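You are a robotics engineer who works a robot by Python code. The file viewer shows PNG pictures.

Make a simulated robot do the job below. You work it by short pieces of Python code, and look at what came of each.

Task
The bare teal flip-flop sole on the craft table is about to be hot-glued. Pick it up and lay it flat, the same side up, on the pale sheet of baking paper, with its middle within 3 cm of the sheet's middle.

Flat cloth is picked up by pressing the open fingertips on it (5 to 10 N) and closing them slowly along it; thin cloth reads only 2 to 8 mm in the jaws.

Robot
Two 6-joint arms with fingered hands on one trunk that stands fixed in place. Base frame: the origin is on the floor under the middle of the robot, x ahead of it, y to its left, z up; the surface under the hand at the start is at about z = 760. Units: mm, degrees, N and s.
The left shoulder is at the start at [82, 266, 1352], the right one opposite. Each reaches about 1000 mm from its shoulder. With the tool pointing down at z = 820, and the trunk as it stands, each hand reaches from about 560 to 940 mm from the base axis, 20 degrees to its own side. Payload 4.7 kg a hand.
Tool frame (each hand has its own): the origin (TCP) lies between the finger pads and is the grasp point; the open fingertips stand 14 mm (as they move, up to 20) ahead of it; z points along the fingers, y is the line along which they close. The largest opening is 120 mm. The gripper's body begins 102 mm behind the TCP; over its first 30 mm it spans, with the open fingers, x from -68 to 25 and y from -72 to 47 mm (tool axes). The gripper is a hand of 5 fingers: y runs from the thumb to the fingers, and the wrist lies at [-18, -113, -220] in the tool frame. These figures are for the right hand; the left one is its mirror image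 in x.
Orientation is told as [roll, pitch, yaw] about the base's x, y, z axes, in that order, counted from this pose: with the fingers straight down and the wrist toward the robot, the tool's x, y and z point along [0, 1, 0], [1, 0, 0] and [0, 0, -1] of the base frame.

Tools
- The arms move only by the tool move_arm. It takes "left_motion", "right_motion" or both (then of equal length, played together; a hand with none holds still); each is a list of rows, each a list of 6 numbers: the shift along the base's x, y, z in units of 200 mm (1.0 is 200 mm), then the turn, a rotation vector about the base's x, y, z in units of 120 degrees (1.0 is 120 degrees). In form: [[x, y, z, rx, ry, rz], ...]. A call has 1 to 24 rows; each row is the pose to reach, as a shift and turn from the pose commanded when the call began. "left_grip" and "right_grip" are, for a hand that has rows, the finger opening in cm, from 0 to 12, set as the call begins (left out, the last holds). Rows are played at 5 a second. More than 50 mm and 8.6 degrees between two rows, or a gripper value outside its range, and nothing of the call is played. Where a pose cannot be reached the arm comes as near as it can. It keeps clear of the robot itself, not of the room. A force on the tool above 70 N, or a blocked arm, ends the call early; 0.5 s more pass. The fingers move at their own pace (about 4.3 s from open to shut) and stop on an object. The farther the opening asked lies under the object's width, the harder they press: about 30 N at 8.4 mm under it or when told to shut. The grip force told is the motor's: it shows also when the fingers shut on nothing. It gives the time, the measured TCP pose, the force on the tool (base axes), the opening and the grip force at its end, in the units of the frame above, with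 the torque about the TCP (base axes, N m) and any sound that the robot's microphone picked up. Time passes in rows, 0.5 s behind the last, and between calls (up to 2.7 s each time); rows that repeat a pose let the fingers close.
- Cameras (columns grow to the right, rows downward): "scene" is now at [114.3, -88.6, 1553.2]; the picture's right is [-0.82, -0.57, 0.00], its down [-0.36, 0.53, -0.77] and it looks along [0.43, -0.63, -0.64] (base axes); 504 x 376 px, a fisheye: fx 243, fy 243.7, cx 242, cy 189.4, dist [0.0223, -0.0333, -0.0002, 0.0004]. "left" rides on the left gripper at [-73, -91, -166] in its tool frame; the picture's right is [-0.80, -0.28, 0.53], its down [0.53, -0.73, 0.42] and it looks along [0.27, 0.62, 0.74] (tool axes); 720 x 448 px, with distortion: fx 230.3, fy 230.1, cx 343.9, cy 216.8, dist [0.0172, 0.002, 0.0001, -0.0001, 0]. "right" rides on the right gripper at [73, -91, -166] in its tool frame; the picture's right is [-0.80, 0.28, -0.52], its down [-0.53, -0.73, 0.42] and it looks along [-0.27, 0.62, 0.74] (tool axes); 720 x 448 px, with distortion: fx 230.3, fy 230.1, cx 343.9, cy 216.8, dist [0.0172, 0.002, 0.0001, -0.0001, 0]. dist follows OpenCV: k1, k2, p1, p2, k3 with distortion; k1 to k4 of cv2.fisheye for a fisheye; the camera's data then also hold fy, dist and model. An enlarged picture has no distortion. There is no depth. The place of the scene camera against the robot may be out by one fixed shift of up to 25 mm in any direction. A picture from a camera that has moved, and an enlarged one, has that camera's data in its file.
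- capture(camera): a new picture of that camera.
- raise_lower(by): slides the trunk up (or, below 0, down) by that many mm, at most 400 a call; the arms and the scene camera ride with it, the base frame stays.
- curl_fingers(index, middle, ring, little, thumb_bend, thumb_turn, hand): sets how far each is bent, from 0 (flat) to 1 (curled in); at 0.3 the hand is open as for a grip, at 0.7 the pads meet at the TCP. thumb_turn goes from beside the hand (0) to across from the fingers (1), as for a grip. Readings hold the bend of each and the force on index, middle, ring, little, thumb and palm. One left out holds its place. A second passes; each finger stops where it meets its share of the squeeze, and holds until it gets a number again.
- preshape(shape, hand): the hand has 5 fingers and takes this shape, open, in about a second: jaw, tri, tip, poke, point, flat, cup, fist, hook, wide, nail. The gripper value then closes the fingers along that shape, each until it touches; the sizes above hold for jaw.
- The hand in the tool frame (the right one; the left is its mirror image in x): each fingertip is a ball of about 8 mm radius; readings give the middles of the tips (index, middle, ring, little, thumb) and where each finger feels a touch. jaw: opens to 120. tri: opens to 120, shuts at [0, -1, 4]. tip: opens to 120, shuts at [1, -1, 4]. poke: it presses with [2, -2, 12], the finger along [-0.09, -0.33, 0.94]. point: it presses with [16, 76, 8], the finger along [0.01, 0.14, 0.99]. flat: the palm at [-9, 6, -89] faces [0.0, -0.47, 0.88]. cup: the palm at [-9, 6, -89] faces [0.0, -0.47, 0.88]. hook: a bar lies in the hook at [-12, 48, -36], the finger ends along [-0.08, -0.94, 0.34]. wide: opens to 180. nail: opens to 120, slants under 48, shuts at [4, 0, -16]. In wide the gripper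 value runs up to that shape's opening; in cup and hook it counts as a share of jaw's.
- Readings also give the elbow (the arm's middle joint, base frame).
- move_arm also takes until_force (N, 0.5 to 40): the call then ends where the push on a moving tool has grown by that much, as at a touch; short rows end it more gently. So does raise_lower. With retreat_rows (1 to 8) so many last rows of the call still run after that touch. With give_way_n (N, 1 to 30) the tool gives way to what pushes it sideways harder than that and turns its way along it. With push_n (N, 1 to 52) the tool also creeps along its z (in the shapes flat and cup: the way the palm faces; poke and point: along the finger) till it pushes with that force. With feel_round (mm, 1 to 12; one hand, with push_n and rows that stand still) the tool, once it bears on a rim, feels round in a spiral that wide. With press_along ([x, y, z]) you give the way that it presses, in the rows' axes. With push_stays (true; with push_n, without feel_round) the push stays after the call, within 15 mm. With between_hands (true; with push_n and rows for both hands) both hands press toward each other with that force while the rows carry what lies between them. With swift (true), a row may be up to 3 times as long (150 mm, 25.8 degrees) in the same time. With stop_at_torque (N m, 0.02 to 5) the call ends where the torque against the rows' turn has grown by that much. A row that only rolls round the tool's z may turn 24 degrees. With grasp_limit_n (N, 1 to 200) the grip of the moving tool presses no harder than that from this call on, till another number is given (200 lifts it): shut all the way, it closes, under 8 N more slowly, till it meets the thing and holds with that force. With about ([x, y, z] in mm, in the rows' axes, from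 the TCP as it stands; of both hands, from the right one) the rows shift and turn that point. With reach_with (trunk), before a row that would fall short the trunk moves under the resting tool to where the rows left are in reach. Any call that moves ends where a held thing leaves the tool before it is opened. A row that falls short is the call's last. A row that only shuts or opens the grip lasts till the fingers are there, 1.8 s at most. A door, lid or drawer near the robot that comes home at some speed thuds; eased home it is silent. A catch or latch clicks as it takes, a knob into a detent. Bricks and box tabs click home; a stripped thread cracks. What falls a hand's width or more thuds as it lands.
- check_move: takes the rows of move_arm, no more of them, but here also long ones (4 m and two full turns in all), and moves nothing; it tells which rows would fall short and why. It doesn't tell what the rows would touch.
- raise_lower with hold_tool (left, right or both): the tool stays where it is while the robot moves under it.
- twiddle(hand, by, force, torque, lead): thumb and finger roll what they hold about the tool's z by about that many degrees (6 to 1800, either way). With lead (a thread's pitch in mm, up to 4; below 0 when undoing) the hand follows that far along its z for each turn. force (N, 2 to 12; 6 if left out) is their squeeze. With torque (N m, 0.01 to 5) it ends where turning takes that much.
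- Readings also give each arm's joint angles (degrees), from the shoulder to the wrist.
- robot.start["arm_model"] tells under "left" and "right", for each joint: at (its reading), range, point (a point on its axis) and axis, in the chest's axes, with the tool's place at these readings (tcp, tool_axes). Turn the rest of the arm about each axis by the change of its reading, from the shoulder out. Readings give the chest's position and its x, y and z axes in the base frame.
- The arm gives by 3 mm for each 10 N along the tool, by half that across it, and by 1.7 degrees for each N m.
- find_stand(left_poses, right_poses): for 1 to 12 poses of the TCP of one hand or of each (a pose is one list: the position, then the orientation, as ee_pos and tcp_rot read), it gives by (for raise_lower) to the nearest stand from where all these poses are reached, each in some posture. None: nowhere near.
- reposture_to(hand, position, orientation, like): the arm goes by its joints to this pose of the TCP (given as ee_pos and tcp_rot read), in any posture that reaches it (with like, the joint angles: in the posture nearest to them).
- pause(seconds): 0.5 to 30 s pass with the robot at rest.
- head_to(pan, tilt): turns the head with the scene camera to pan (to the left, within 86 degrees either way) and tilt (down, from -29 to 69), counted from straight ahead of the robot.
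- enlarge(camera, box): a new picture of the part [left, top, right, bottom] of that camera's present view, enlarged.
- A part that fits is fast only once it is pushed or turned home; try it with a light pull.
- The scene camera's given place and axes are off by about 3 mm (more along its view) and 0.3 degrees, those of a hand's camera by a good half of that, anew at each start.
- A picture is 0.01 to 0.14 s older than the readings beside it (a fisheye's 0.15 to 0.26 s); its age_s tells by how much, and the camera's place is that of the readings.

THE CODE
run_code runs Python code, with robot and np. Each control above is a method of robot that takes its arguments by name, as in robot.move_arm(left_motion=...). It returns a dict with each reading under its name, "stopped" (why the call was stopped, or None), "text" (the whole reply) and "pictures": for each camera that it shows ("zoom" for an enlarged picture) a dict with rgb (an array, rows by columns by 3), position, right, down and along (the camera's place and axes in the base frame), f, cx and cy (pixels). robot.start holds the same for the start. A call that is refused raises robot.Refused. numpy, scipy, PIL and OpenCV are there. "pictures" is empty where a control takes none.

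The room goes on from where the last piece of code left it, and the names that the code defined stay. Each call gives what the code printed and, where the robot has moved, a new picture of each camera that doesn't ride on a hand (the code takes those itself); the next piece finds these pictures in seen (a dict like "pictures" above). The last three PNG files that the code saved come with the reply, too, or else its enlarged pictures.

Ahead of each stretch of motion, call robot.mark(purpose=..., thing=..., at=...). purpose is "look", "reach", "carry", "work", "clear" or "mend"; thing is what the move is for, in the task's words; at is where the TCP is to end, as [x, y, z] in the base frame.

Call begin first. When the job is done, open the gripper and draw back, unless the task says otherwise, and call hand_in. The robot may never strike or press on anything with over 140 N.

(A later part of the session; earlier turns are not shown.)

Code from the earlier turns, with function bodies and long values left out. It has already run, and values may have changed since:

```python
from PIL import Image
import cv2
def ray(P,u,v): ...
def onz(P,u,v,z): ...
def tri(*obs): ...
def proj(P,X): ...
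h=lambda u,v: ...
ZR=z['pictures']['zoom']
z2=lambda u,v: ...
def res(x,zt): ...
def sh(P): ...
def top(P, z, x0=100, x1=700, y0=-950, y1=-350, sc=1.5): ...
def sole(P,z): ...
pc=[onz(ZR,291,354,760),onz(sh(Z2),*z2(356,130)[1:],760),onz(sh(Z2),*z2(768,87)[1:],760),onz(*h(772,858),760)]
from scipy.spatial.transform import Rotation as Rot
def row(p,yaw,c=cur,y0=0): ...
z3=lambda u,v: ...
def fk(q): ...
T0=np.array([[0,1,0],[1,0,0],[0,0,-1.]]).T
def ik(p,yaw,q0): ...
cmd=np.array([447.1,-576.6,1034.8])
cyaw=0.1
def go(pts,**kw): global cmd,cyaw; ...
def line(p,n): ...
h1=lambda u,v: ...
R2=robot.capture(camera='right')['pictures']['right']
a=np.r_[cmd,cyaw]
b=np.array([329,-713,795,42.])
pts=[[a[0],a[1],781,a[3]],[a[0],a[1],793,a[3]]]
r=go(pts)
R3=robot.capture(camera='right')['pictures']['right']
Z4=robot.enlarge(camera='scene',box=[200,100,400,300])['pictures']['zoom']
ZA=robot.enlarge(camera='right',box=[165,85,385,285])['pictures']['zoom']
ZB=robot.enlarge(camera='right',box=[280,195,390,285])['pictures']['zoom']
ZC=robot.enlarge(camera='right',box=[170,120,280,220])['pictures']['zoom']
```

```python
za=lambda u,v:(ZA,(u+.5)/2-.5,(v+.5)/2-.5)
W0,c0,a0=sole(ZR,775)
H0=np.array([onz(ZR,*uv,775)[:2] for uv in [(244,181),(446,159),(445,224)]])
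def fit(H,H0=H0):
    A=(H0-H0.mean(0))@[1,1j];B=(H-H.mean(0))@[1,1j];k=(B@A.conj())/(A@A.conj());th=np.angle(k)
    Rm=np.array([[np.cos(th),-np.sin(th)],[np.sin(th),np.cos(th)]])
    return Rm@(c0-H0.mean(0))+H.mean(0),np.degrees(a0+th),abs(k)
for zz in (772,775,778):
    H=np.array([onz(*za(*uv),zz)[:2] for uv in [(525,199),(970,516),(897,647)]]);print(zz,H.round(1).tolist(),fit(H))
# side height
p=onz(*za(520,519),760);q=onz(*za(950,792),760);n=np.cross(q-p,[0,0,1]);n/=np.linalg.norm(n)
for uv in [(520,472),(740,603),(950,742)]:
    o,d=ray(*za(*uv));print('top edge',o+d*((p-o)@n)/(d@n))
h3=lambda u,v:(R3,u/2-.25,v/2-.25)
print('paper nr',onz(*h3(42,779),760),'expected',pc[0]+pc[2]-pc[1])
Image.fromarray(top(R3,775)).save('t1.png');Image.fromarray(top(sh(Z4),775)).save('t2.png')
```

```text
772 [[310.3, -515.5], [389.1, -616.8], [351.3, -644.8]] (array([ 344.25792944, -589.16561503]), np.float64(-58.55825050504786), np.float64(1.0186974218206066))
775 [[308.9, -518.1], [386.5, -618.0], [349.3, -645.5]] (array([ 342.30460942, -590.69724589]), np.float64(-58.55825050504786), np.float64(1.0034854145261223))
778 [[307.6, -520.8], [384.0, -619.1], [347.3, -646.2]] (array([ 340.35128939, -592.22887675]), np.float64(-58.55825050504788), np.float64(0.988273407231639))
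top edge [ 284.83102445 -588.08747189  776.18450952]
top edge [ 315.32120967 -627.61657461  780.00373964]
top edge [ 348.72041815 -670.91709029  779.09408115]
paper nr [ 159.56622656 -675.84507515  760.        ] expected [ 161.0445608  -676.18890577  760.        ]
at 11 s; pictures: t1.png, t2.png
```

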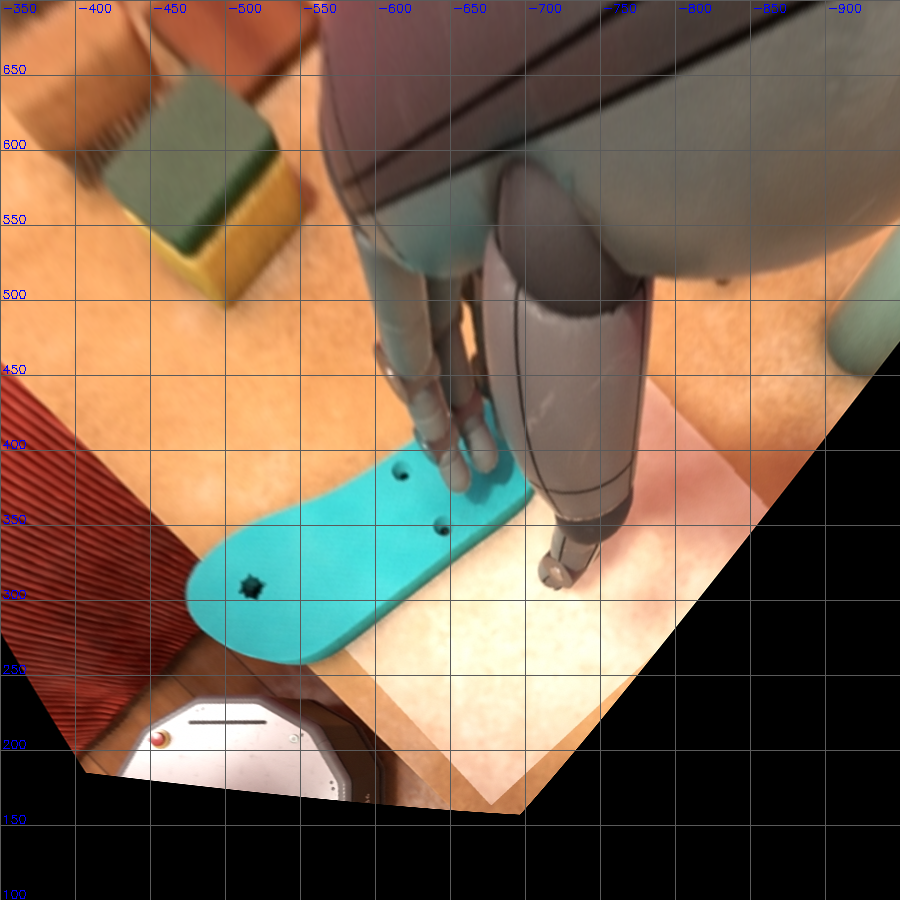

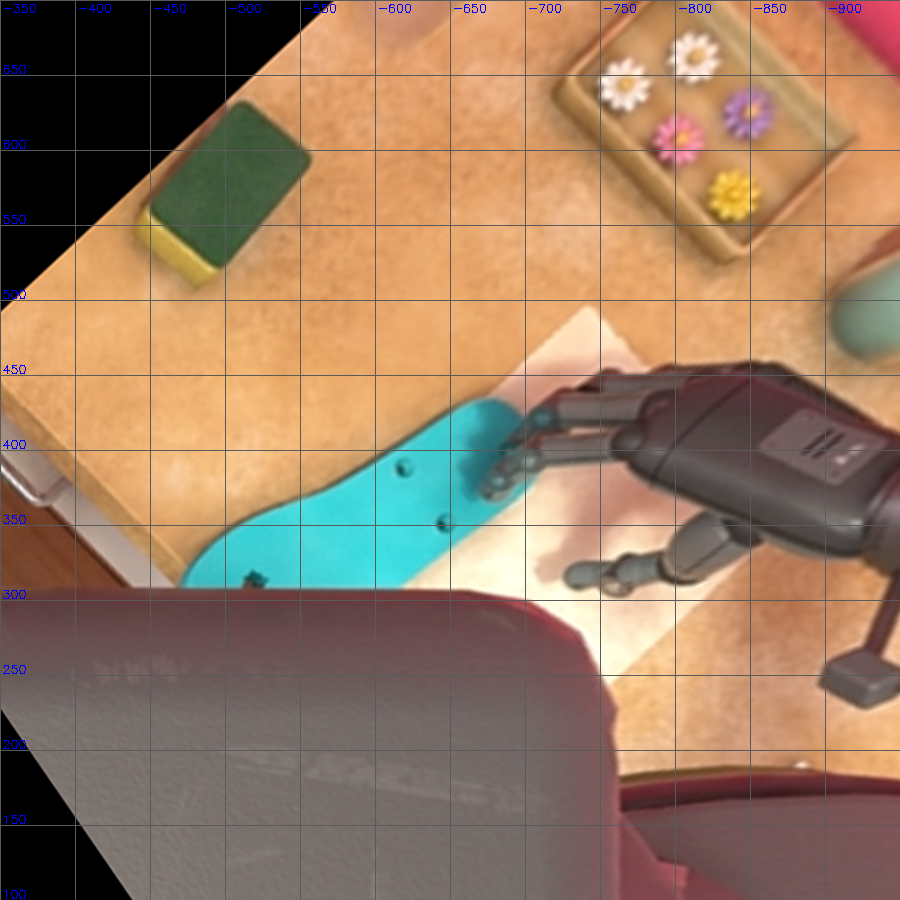

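```python
robot.mark(purpose='mend',thing='teal flip-flop sole',at=[342,-596,775])
r=robot.preshape(shape='tri',hand='right');print(r['right_fingertips'],r['right_bend'],r['right_ee_pos'],r['stopped'])
r=go(line([342,-596,803,32],5),right_grip=10.4)
R4=robot.capture(camera='right')['pictures']['right']
Image.fromarray(R4['rgb']).resize((1440,896),Image.LANCZOS).save('r.png')
def tips(r):
    Rm=Rot.from_euler('xyz',r['right_tcp_rot'],degrees=True).as_matrix()@T0
    return np.array(r['right_fingertips'])@Rm.T+r['right_ee_pos']
im=top(R4,776)
for t in tips(r): cv2.circle(im,(int((-350-t[1])*1.5),int((700-t[0])*1.5)),12,(255,0,0),1)
Image.fromarray(im).save('t1.png');print(tips(r))
```

```text
[[9.7, 67.2, 3.9], [-9.8, 67.1, 5.0], [-30.0, -7.7, -64.1], [-43.5, -10.7, -68.6], [-0.2, -67.9, 2.7]] [0.31, 0.3, 0.94, 0.93, 0.34, 0.98] [337.3, -692.0, 806.2] None
t: 13.3
right_ee_pos: [341.5, -597.5, 804.4]
right_tcp_rot: [0.2, -0.2, 32.1]
right_ft_force: [-0.6, 0.0, 0.4]
right_wrist_torque: [-0.02, -0.02, 0.01]
right_width: 103.6
right_finger_force: 0.0
right_shape: tri
right_bend: [0.35, 0.35, 0.95, 0.96, 0.36, 0.98]
right_finger forces: [0.1, 0.0, 0.1, 0.0, 0.1, 0.0]
right_fingertips: [[10.0, 61.2, 5.1], [-10.2, 60.7, 4.7], [-29.4, -8.1, -66.0], [-43.0, -10.6, -73.1], [-0.3, -62.0, 2.8]]
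right_joint angles: [-25.7, 61.0, 0.0, 96.7, 91.3, -40.8, -52.5]
right_elbow: [-46.4, -634.5, 1158.7]
right joints allow a turn about the tool's z of: [140.0, -100.0]
trunk travel left (down, up): [-825.0, 115.0]
chest position: [4.6, -2.3, 1346.3]
chest axes: [[1.0, 0.0, -0.0028], [0.0, 1.0, 0.0016], [0.0028, -0.0016, 1.0]]
head pan, tilt: [-55.5, 39.7]
[[ 388.03510962 -556.4829614   799.54859631]
 [ 398.34550482 -573.86221161  799.87633538]
 [ 350.18894466 -627.0269316   870.26829701]
 [ 355.29044515 -639.91028449  877.3120113 ]
 [ 289.14126833 -630.68717091  801.38256654]]
at 13 s; pictures: scene, r.png, t1.png
```

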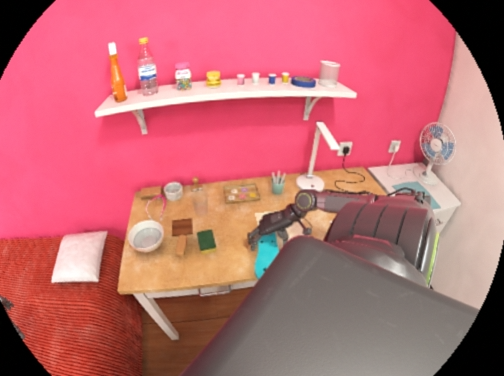

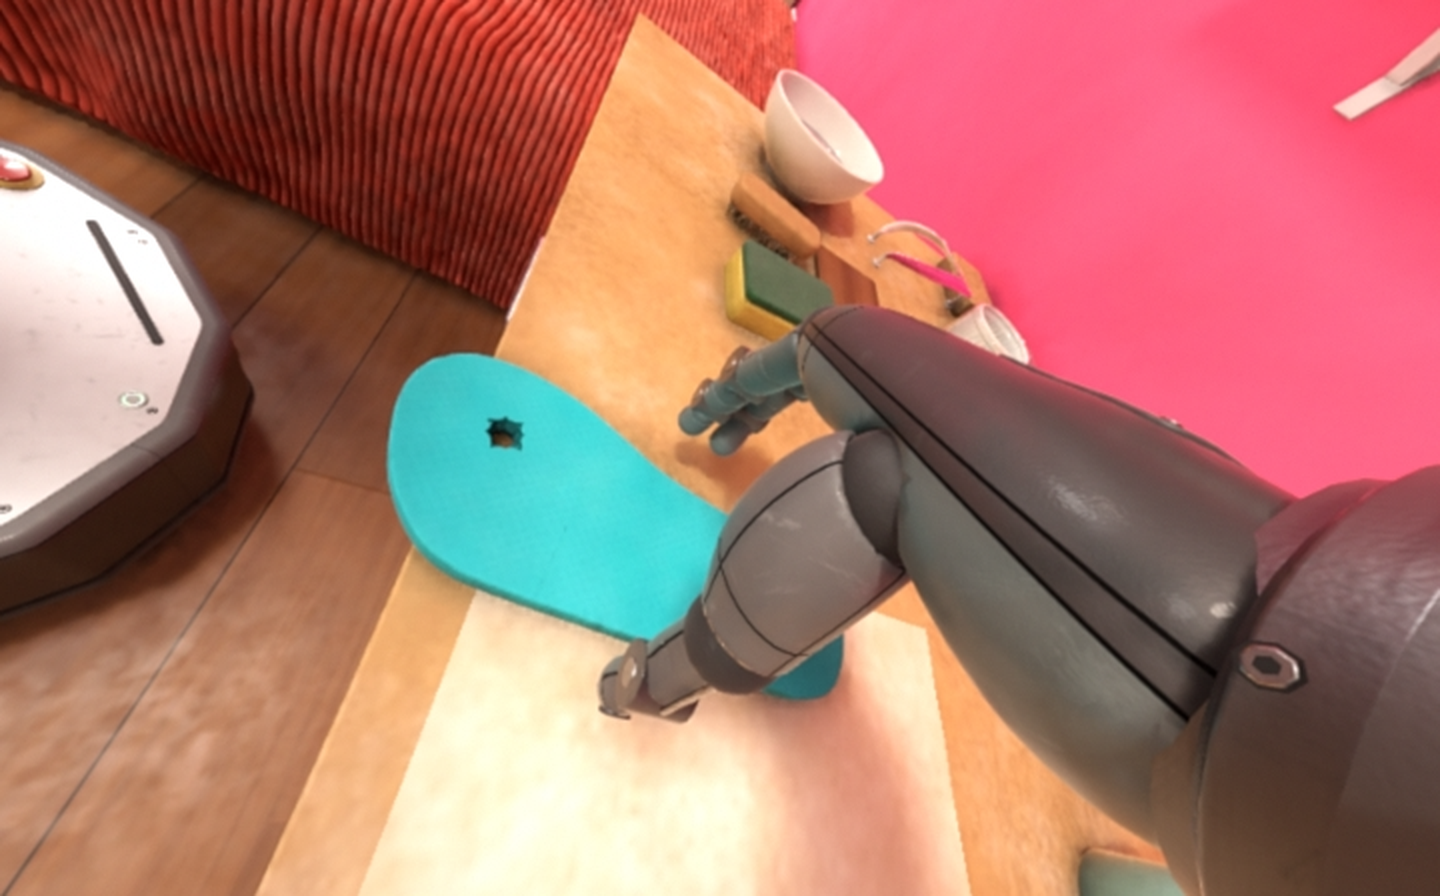

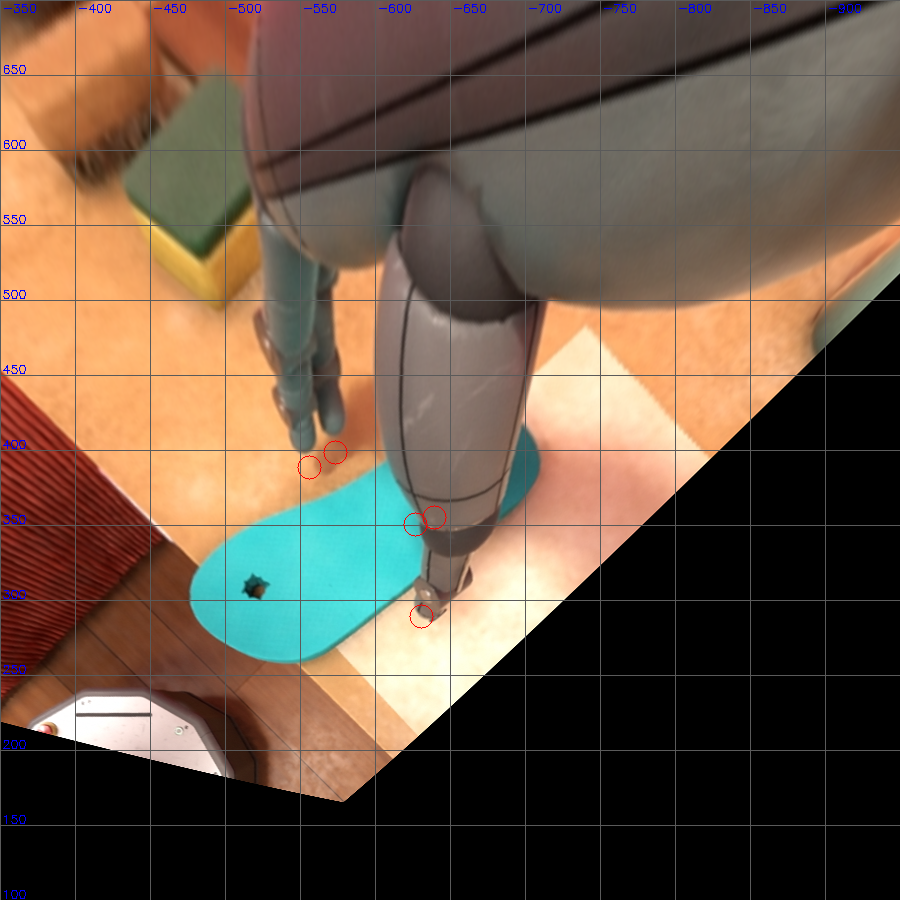

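```python
robot.mark(purpose='mend',thing='teal flip-flop sole',at=[342,-596,774])
r=go([[342,-595,zz,32] for zz in (793,783,779,776,774,772.5,771,769.5,768,766.5)],until_force=2.5)
if r['right_ee_pos'][2]<777:
    r=go([np.r_[cmd,cyaw]],right_grip=6.0,grasp_limit_n=12)
G=r
R4=robot.capture(camera='right')['pictures']['right']
Image.fromarray(R4['rgb']).resize((1440,896),Image.LANCZOS).save('r.png')
```

```text
t: 16.0
right_ee_pos: [341.9, -594.9, 775.6]
right_tcp_rot: [0.1, -0.4, 32.1]
right_ft_force: [-0.4, 0.6, 2.4]
right_wrist_torque: [0.01, -0.08, 0.03]
right_width: 103.0
right_finger_force: 0.0
right_shape: tri
right_bend: [0.35, 0.35, 0.95, 0.96, 0.36, 0.98]
right_finger forces: [0.0, 1.5, 0.1, 0.1, 0.1, 0.1]
right_fingertips: [[10.0, 61.2, 5.1], [-10.1, 60.4, 5.0], [-29.4, -8.1, -66.0], [-43.0, -10.6, -73.1], [-0.3, -62.0, 2.8]]
right_touch: [-, [-14.9, 62.1, 14.3], -, -, -]
right_joint angles: [-23.8, 56.5, 0.0, 92.9, 90.0, -42.3, -56.4]
right_elbow: [-44.5, -618.4, 1130.8]
right joints allow a turn about the tool's z of: [150.0, -110.0]
trunk travel left (down, up): [-825.0, 115.0]
chest position: [4.5, -2.2, 1346.3]
chest axes: [[1.0, 0.0, -0.0027], [0.0, 1.0, 0.0015], [0.0027, -0.0015, 1.0]]
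head pan, tilt: [-55.5, 39.7]
stopped in row 9 (right hand): the force on the tool changed by as much as was asked; the commanded pose now lies on the row's line, as far along as the tool got
t: 17.7
right_ee_pos: [341.0, -594.6, 774.5]
right_tcp_rot: [0.2, -0.3, 32.1]
right_ft_force: [-1.1, -0.1, 1.4]
right_mean force: [-0.15, 0.1, 1.54]
right_wrist_torque: [0.03, -0.02, 0.02]
right_width: 75.8
right_finger_force: 11.9
right_shape: tri
right_bend: [0.43, 0.45, 1.0, 1.0, 0.45, 0.99]
right_finger forces: [6.1, 6.8, 0.0, 0.0, 11.7, 0.0]
right_fingertips: [[10.5, 48.2, 5.2], [-9.7, 45.8, 4.1], [-29.1, -8.3, -74.3], [-42.6, -9.3, -80.8], [0.4, -47.5, 2.8]]
right_touch: [[11.1, 42.3, 4.5], [-10.9, 40.8, 6.4], -, -, [1.1, -41.1, 3.3]]
right_joint angles: [-23.8, 56.6, 0.0, 92.9, 89.9, -42.4, -56.2]
right_elbow: [-43.3, -615.6, 1133.2]
right joints allow a turn about the tool's z of: [150.0, -110.0]
trunk travel left (down, up): [-825.0, 115.0]
chest position: [4.4, -2.2, 1346.3]
chest axes: [[1.0, 0.0, -0.0026], [0.0, 1.0, 0.0015], [0.0026, -0.0015, 1.0]]
head pan, tilt: [-55.5, 39.7]
at 18 s; pictures: scene, r.png
```

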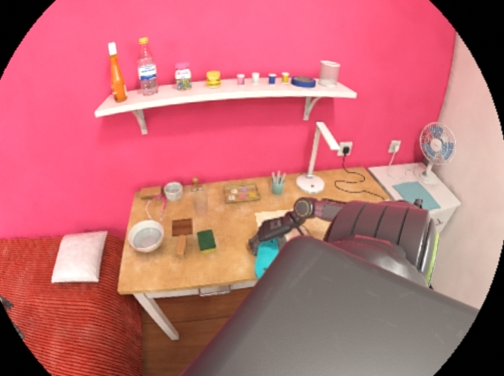

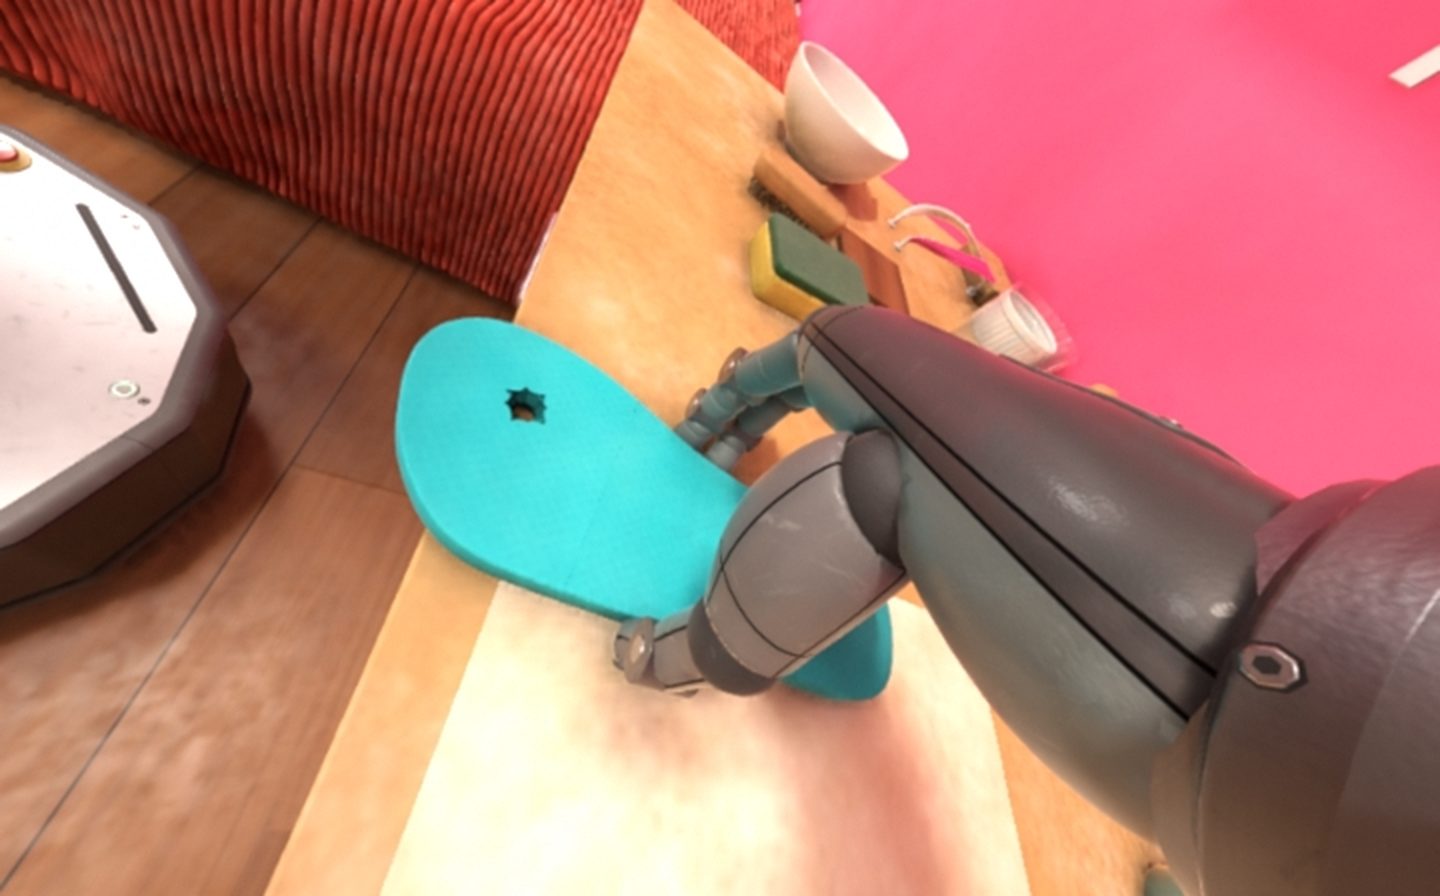

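```python
def mask(P):
    im=P['rgb'].astype(int);return (im[...,1]-im[...,0]>70)&(im[...,2]-im[...,0]>70)
robot.mark(purpose='carry',thing='teal flip-flop sole',at=[331,-715,775])
a=np.r_[cmd,cyaw]
r=go([[a[0],a[1],zz,a[3]] for zz in (778,784,792,799)])
R5=robot.capture(camera='right')['pictures']['right']
Image.fromarray(R5['rgb']).resize((1440,896),Image.LANCZOS).save('r.png')
m4,m5=mask(R4),mask(R5);iou=(m4&m5).sum()/(m4|m5).sum();print('iou',iou)
if not r['stopped'] and iou>0.92 and min(r['right_finger forces'][:2])>3:
    r=go(line([331,-715,797,43],11))
    R6=robot.capture(camera='right')['pictures']['right']
    Image.fromarray(R6['rgb']).resize((1440,896),Image.LANCZOS).save('r2.png')
```

```text
t: 19.1
right_ee_pos: [341.0, -594.1, 796.6]
right_tcp_rot: [0.3, -0.2, 32.1]
right_ft_force: [0.3, -0.7, -1.4]
right_wrist_torque: [0.01, -0.01, 0.01]
right_width: 75.8
right_finger_force: 12.3
right_shape: tri
right_bend: [0.43, 0.45, 1.0, 1.0, 0.45, 0.99]
right_finger forces: [6.4, 5.4, 0.0, 0.0, 11.8, 0.1]
right_fingertips: [[10.5, 48.2, 5.2], [-9.7, 45.8, 4.1], [-29.9, -4.6, -78.0], [-44.0, -6.9, -85.0], [0.4, -47.5, 2.8]]
right_touch: [[10.8, 42.2, 5.3], [-9.2, 39.9, 3.7], -, -, [1.6, -40.4, 3.6]]
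right_joint angles: [-25.5, 59.8, 0.0, 96.2, 90.6, -41.1, -53.1]
right_elbow: [-46.3, -630.5, 1149.4]
right joints allow a turn about the tool's z of: [140.0, -100.0]
trunk travel left (down, up): [-825.0, 115.0]
chest position: [4.6, -2.5, 1346.3]
chest axes: [[1.0, 0.0, -0.0027], [0.0, 1.0, 0.0017], [0.0027, -0.0017, 1.0]]
head pan, tilt: [-55.5, 39.7]
iou 0.9876200393381928
t: 21.8
right_ee_pos: [330.1, -713.4, 794.6]
right_tcp_rot: [0.2, 0.1, 43.0]
right_ft_force: [0.4, 0.2, -1.0]
right_wrist_torque: [-0.01, 0.0, -0.01]
right_width: 75.8
right_finger_force: 11.7
right_shape: tri
right_bend: [0.43, 0.45, 1.0, 1.0, 0.45, 0.99]
right_finger forces: [6.3, 5.4, 0.0, 0.0, 11.8, 0.0]
right_fingertips: [[10.5, 48.2, 5.2], [-9.7, 45.8, 4.1], [-29.9, -4.6, -78.0], [-44.0, -6.9, -85.0], [0.4, -47.5, 2.8]]
right_touch: [[10.9, 42.3, 5.0], [-10.4, 40.2, 3.8], -, -, [1.4, -41.3, 3.1]]
right_joint angles: [-17.1, 63.3, 0.0, 68.9, 112.7, -58.4, -89.1]
right_elbow: [10.3, -647.5, 1159.6]
right joints allow a turn about the tool's z of: [40.0, -100.0]
trunk travel left (down, up): [-825.0, 115.0]
chest position: [4.6, -2.4, 1348.2]
chest axes: [[1.0, 0.0, -0.003], [0.0, 1.0, 0.0021], [0.003, -0.0021, 1.0]]
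head pan, tilt: [-55.5, 39.7]
at 22 s; pictures: scene, r.png, r2.png
```

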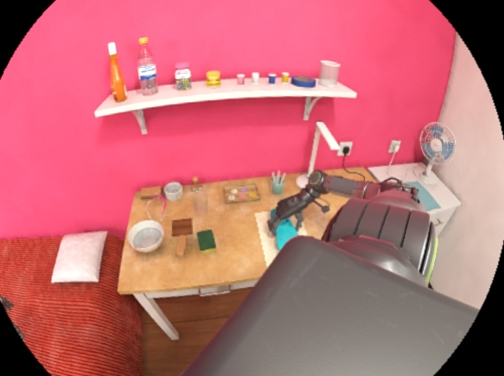

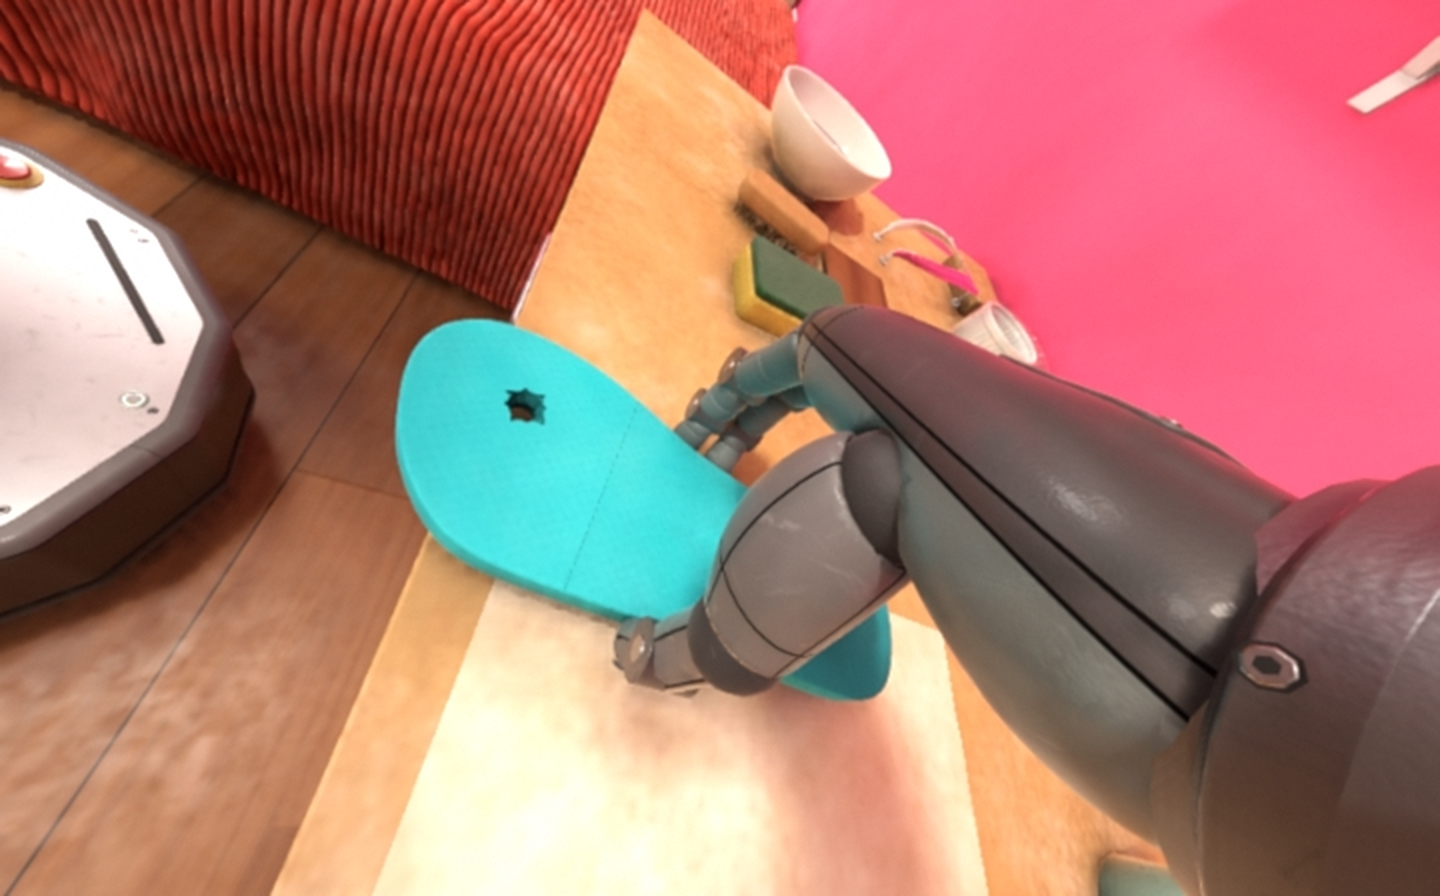

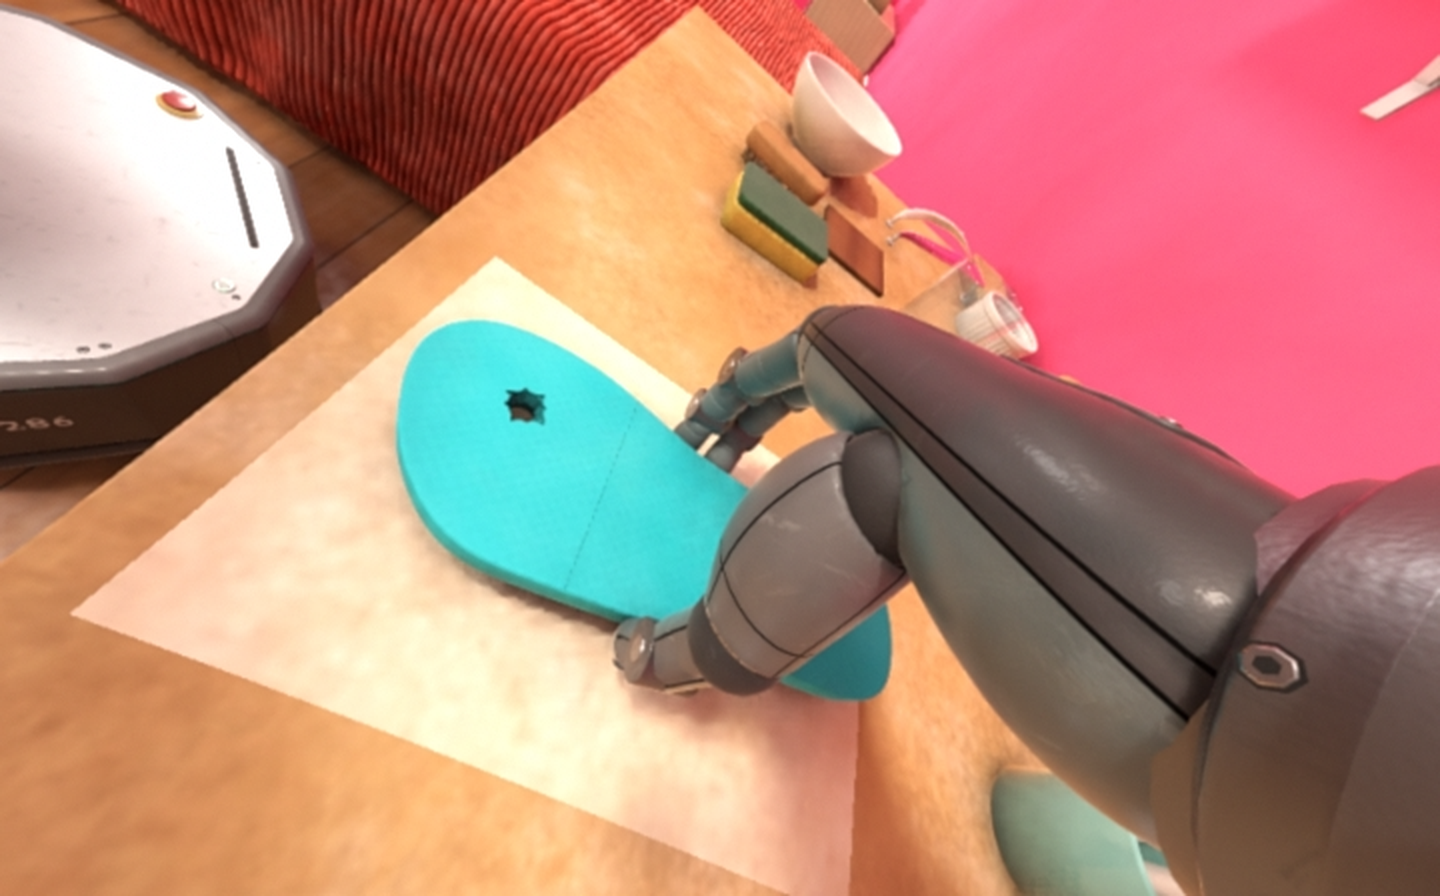

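```python
h6=lambda u,v:(R6,u/2-.25,v/2-.25)
print(onz(*h6(497,256),760),onz(*h6(72,613),760))
robot.mark(purpose='carry',thing='teal flip-flop sole',at=[330,-714,775])
r=go([[330.5,-715,zz,43] for zz in (790,785,782,780,778.5,777,775.5,774,772.5,771)],until_force=1.8)
R7=robot.capture(camera='right')['pictures']['right']
Image.fromarray(R7['rgb']).resize((1440,896),Image.LANCZOS).save('r.png')
```

```text
[ 311.77182905 -537.73805515  760.        ] [ 162.82361634 -671.07854243  760.        ]
t: 24.0
right_ee_pos: [331.5, -713.7, 775.1]
right_tcp_rot: [0.3, 0.1, 43.1]
right_ft_force: [-0.2, -0.3, -1.6]
right_wrist_torque: [0.02, 0.0, -0.01]
right_width: 75.8
right_finger_force: 11.9
right_shape: tri
right_bend: [0.43, 0.45, 1.0, 1.0, 0.45, 0.99]
right_finger forces: [6.3, 5.5, 0.1, 0.0, 11.9, 0.0]
right_fingertips: [[10.5, 48.2, 5.2], [-9.7, 45.8, 4.1], [-29.9, -4.6, -78.0], [-44.0, -6.9, -85.0], [0.4, -47.5, 2.8]]
right_touch: [[11.3, 43.0, 5.7], [-10.5, 39.0, 3.2], -, -, [1.6, -41.2, 3.0]]
right_joint angles: [-15.0, 60.9, 0.0, 65.4, 111.0, -59.5, -91.2]
right_elbow: [16.3, -640.1, 1144.4]
right joints allow a turn about the tool's z of: [40.0, -100.0]
trunk travel left (down, up): [-825.0, 115.0]
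chest position: [4.5, -2.2, 1348.2]
chest axes: [[1.0, 0.0, -0.003], [0.0, 1.0, 0.002], [0.003, -0.002, 1.0]]
head pan, tilt: [-55.5, 39.7]
stopped in row 8 (right hand): the force on the tool changed by as much as was asked; the commanded pose now lies on the row's line, as far along as the tool got
at 24 s; pictures: scene, r.png
```

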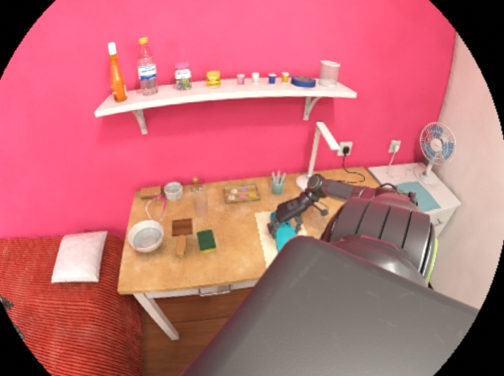

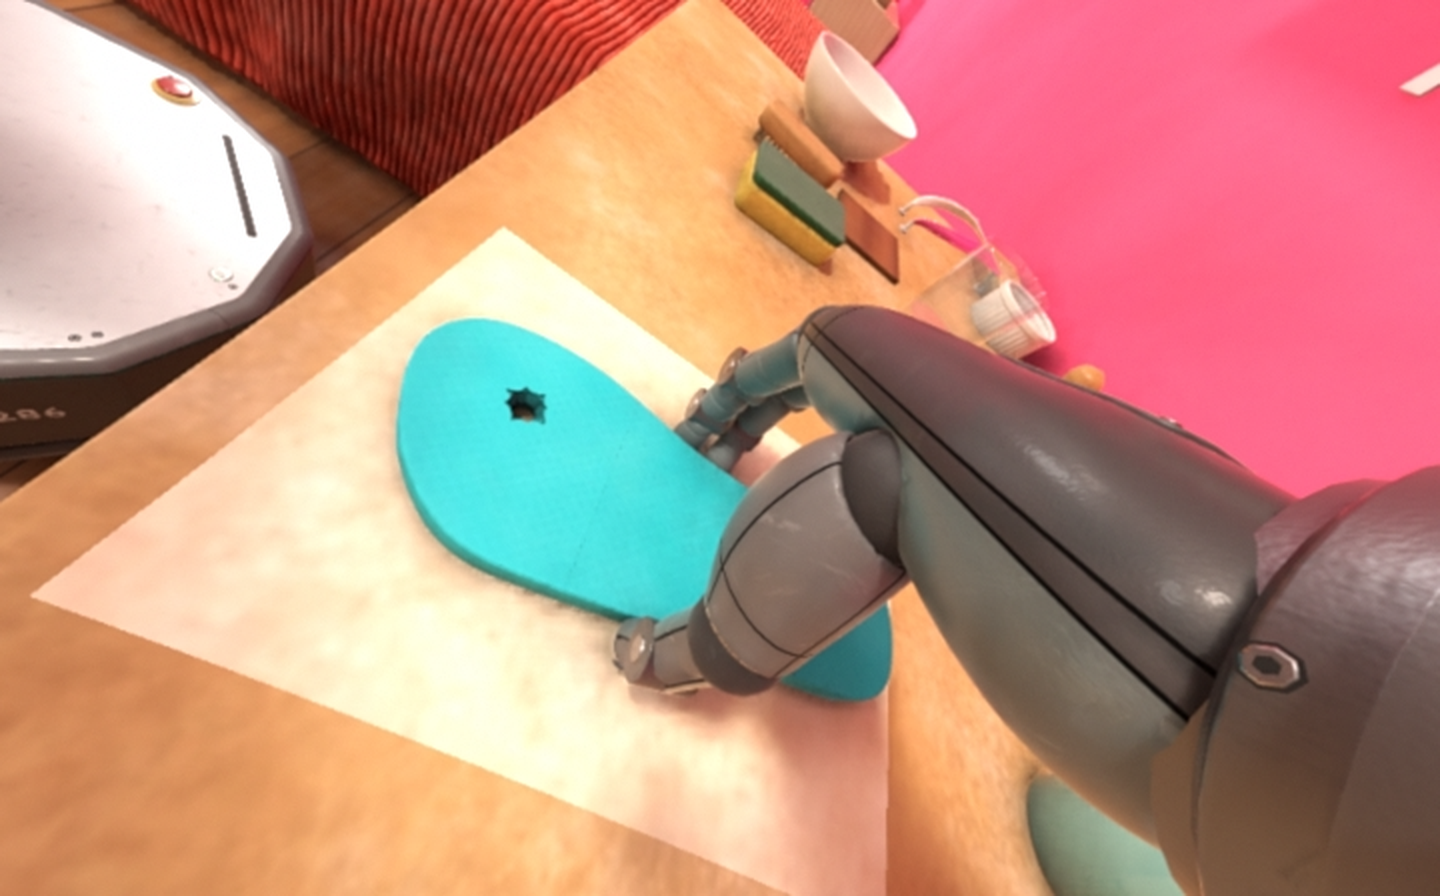

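```python
robot.mark(purpose='clear',thing='teal flip-flop sole',at=[385,-620,930])
r=go([np.r_[cmd,cyaw]],right_grip=10.0)
if r['right_width']>92:
    a=np.r_[cmd,cyaw]
    r=go([[a[0],a[1],783,43],[a[0],a[1],800,43],[335,-707,823,42],[345,-690,850,40],[358,-668,878,37],[371,-645,903,34],[381,-628,921,32],[385,-620,930,31]],right_grip=12)
R8=robot.capture(camera='right')['pictures']['right']
Image.fromarray(R8['rgb']).resize((1440,896),Image.LANCZOS).save('r.png')
Z5=robot.enlarge(camera='scene',box=[120,90,380,300])['pictures']['zoom'];Image.fromarray(Z5['rgb']).resize((1008,1008),Image.LANCZOS).save('z.png')
Image.fromarray(top(R8,768)).save('t1.png')
```

```text
t: 25.5
right_ee_pos: [331.3, -713.7, 775.4]
right_tcp_rot: [0.3, 0.1, 43.1]
right_ft_force: [0.0, 0.1, 0.1]
right_mean force: [0.18, -0.39, -0.1]
right_wrist_torque: [0.0, 0.0, 0.03]
right_width: 99.8
right_finger_force: 0.1
right_shape: tri
right_bend: [0.36, 0.37, 0.95, 0.96, 0.37, 0.98]
right_finger forces: [0.1, 0.0, 0.0, 0.0, 0.1, 0.0]
right_fingertips: [[9.9, 57.8, 4.6], [-10.5, 59.0, 4.3], [-28.7, -7.6, -66.4], [-43.1, -8.9, -73.9], [0.5, -59.2, 2.4]]
right_joint angles: [-15.0, 61.0, 0.0, 65.5, 110.9, -59.5, -91.1]
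right_elbow: [15.7, -638.4, 1146.2]
right joints allow a turn about the tool's z of: [40.0, -100.0]
trunk travel left (down, up): [-825.0, 115.0]
chest position: [4.4, -2.1, 1348.2]
chest axes: [[1.0, 0.0, -0.0029], [0.0, 1.0, 0.0019], [0.0029, -0.0019, 1.0]]
head pan, tilt: [-55.5, 39.7]
t: 27.7
right_ee_pos: [381.3, -620.4, 928.7]
right_tcp_rot: [0.4, 0.0, 30.7]
right_ft_force: [0.9, -0.1, 0.0]
right_wrist_torque: [-0.01, -0.03, 0.03]
right_width: 113.1
right_finger_force: 0.1
right_shape: tri
right_bend: [0.31, 0.3, 0.95, 0.96, 0.33, 0.98]
right_finger forces: [0.0, 0.0, 0.0, 0.1, 0.0, 0.1]
right_fingertips: [[10.7, 67.8, 4.3], [-10.2, 67.8, 4.9], [-28.6, -8.8, -66.3], [-43.1, -8.9, -73.9], [0.3, -69.2, 1.8]]
right_joint angles: [-29.4, 82.2, 0.0, 103.0, 106.8, -33.1, -45.7]
right_elbow: [-0.3, -686.4, 1300.0]
right joints allow a turn about the tool's z of: [10.0, -90.0]
trunk travel left (down, up): [-825.0, 115.0]
chest position: [3.7, -3.4, 1348.4]
chest axes: [[1.0, 0.0, -0.0029], [0.0001, 1.0, 0.0017], [0.0029, -0.0017, 1.0]]
head pan, tilt: [-55.5, 39.7]
at 28 s; pictures: scene, r.png, z.png, t1.png
```

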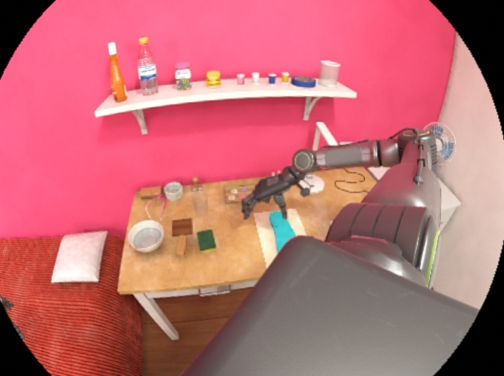

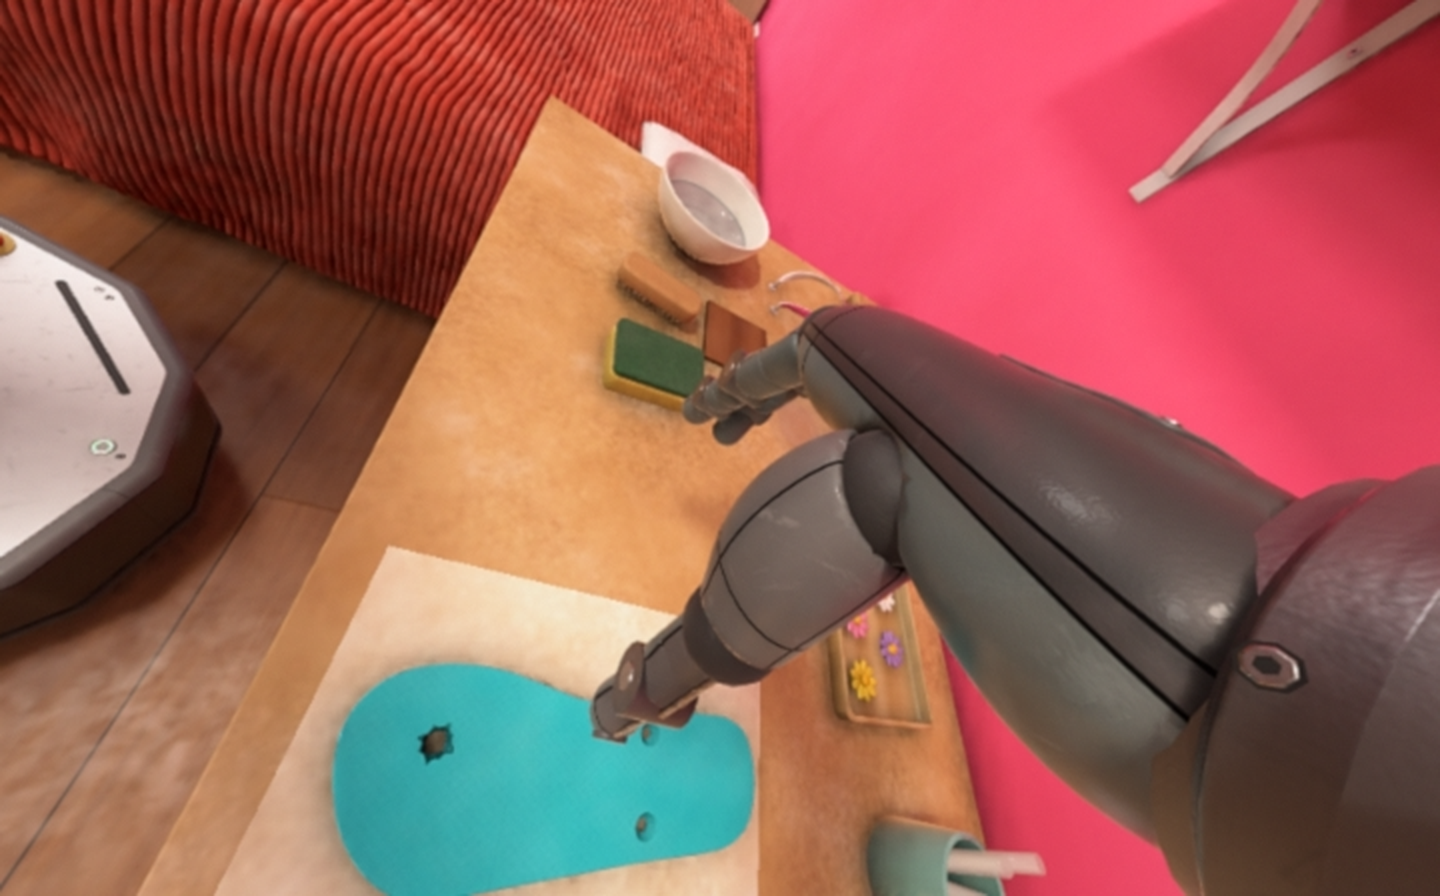

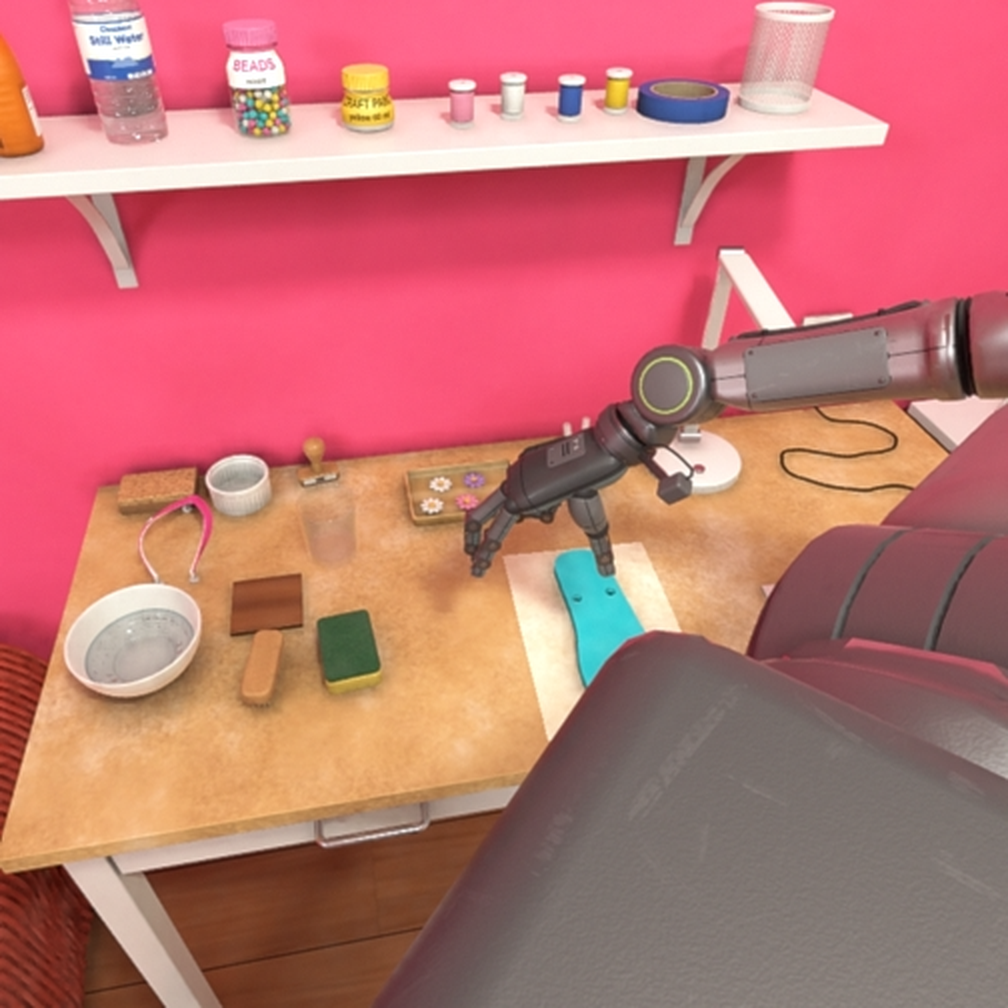

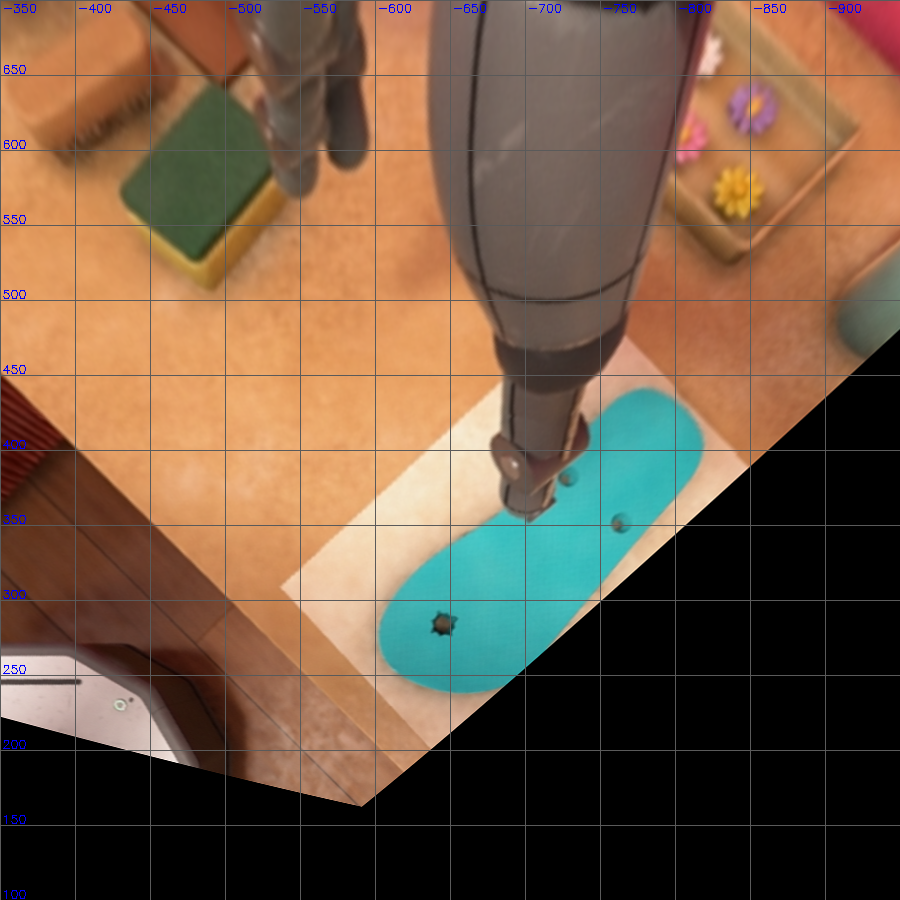

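```python
h8=lambda u,v:(R8,u/2-.25,v/2-.25)
H=np.array([onz(*h8(*uv),776)[:2] for uv in [(436,744),(650,734),(646,826)]]);c,ang,k=fit(H)
nl=onz(*h8(387,546),760);fr=onz(sh(Z5),640/2-.25,541/2-.25,760);m=(nl+fr)[:2]/2
print(c,ang,k,nl,fr,m,'offset',np.linalg.norm(c-m))
```

```text
[ 331.0963232 -708.5693898] -46.22354380040174 0.9976624882782503 [ 309.4063616 -534.950842   760.       ] [ 364.70458696 -885.99843456  760.        ] [ 337.05547428 -710.47463828] offset 6.25631307953734
at 28 s; pictures: none, as the robot has not moved
```

Request:
hand_in()

```text
Handed in.
```

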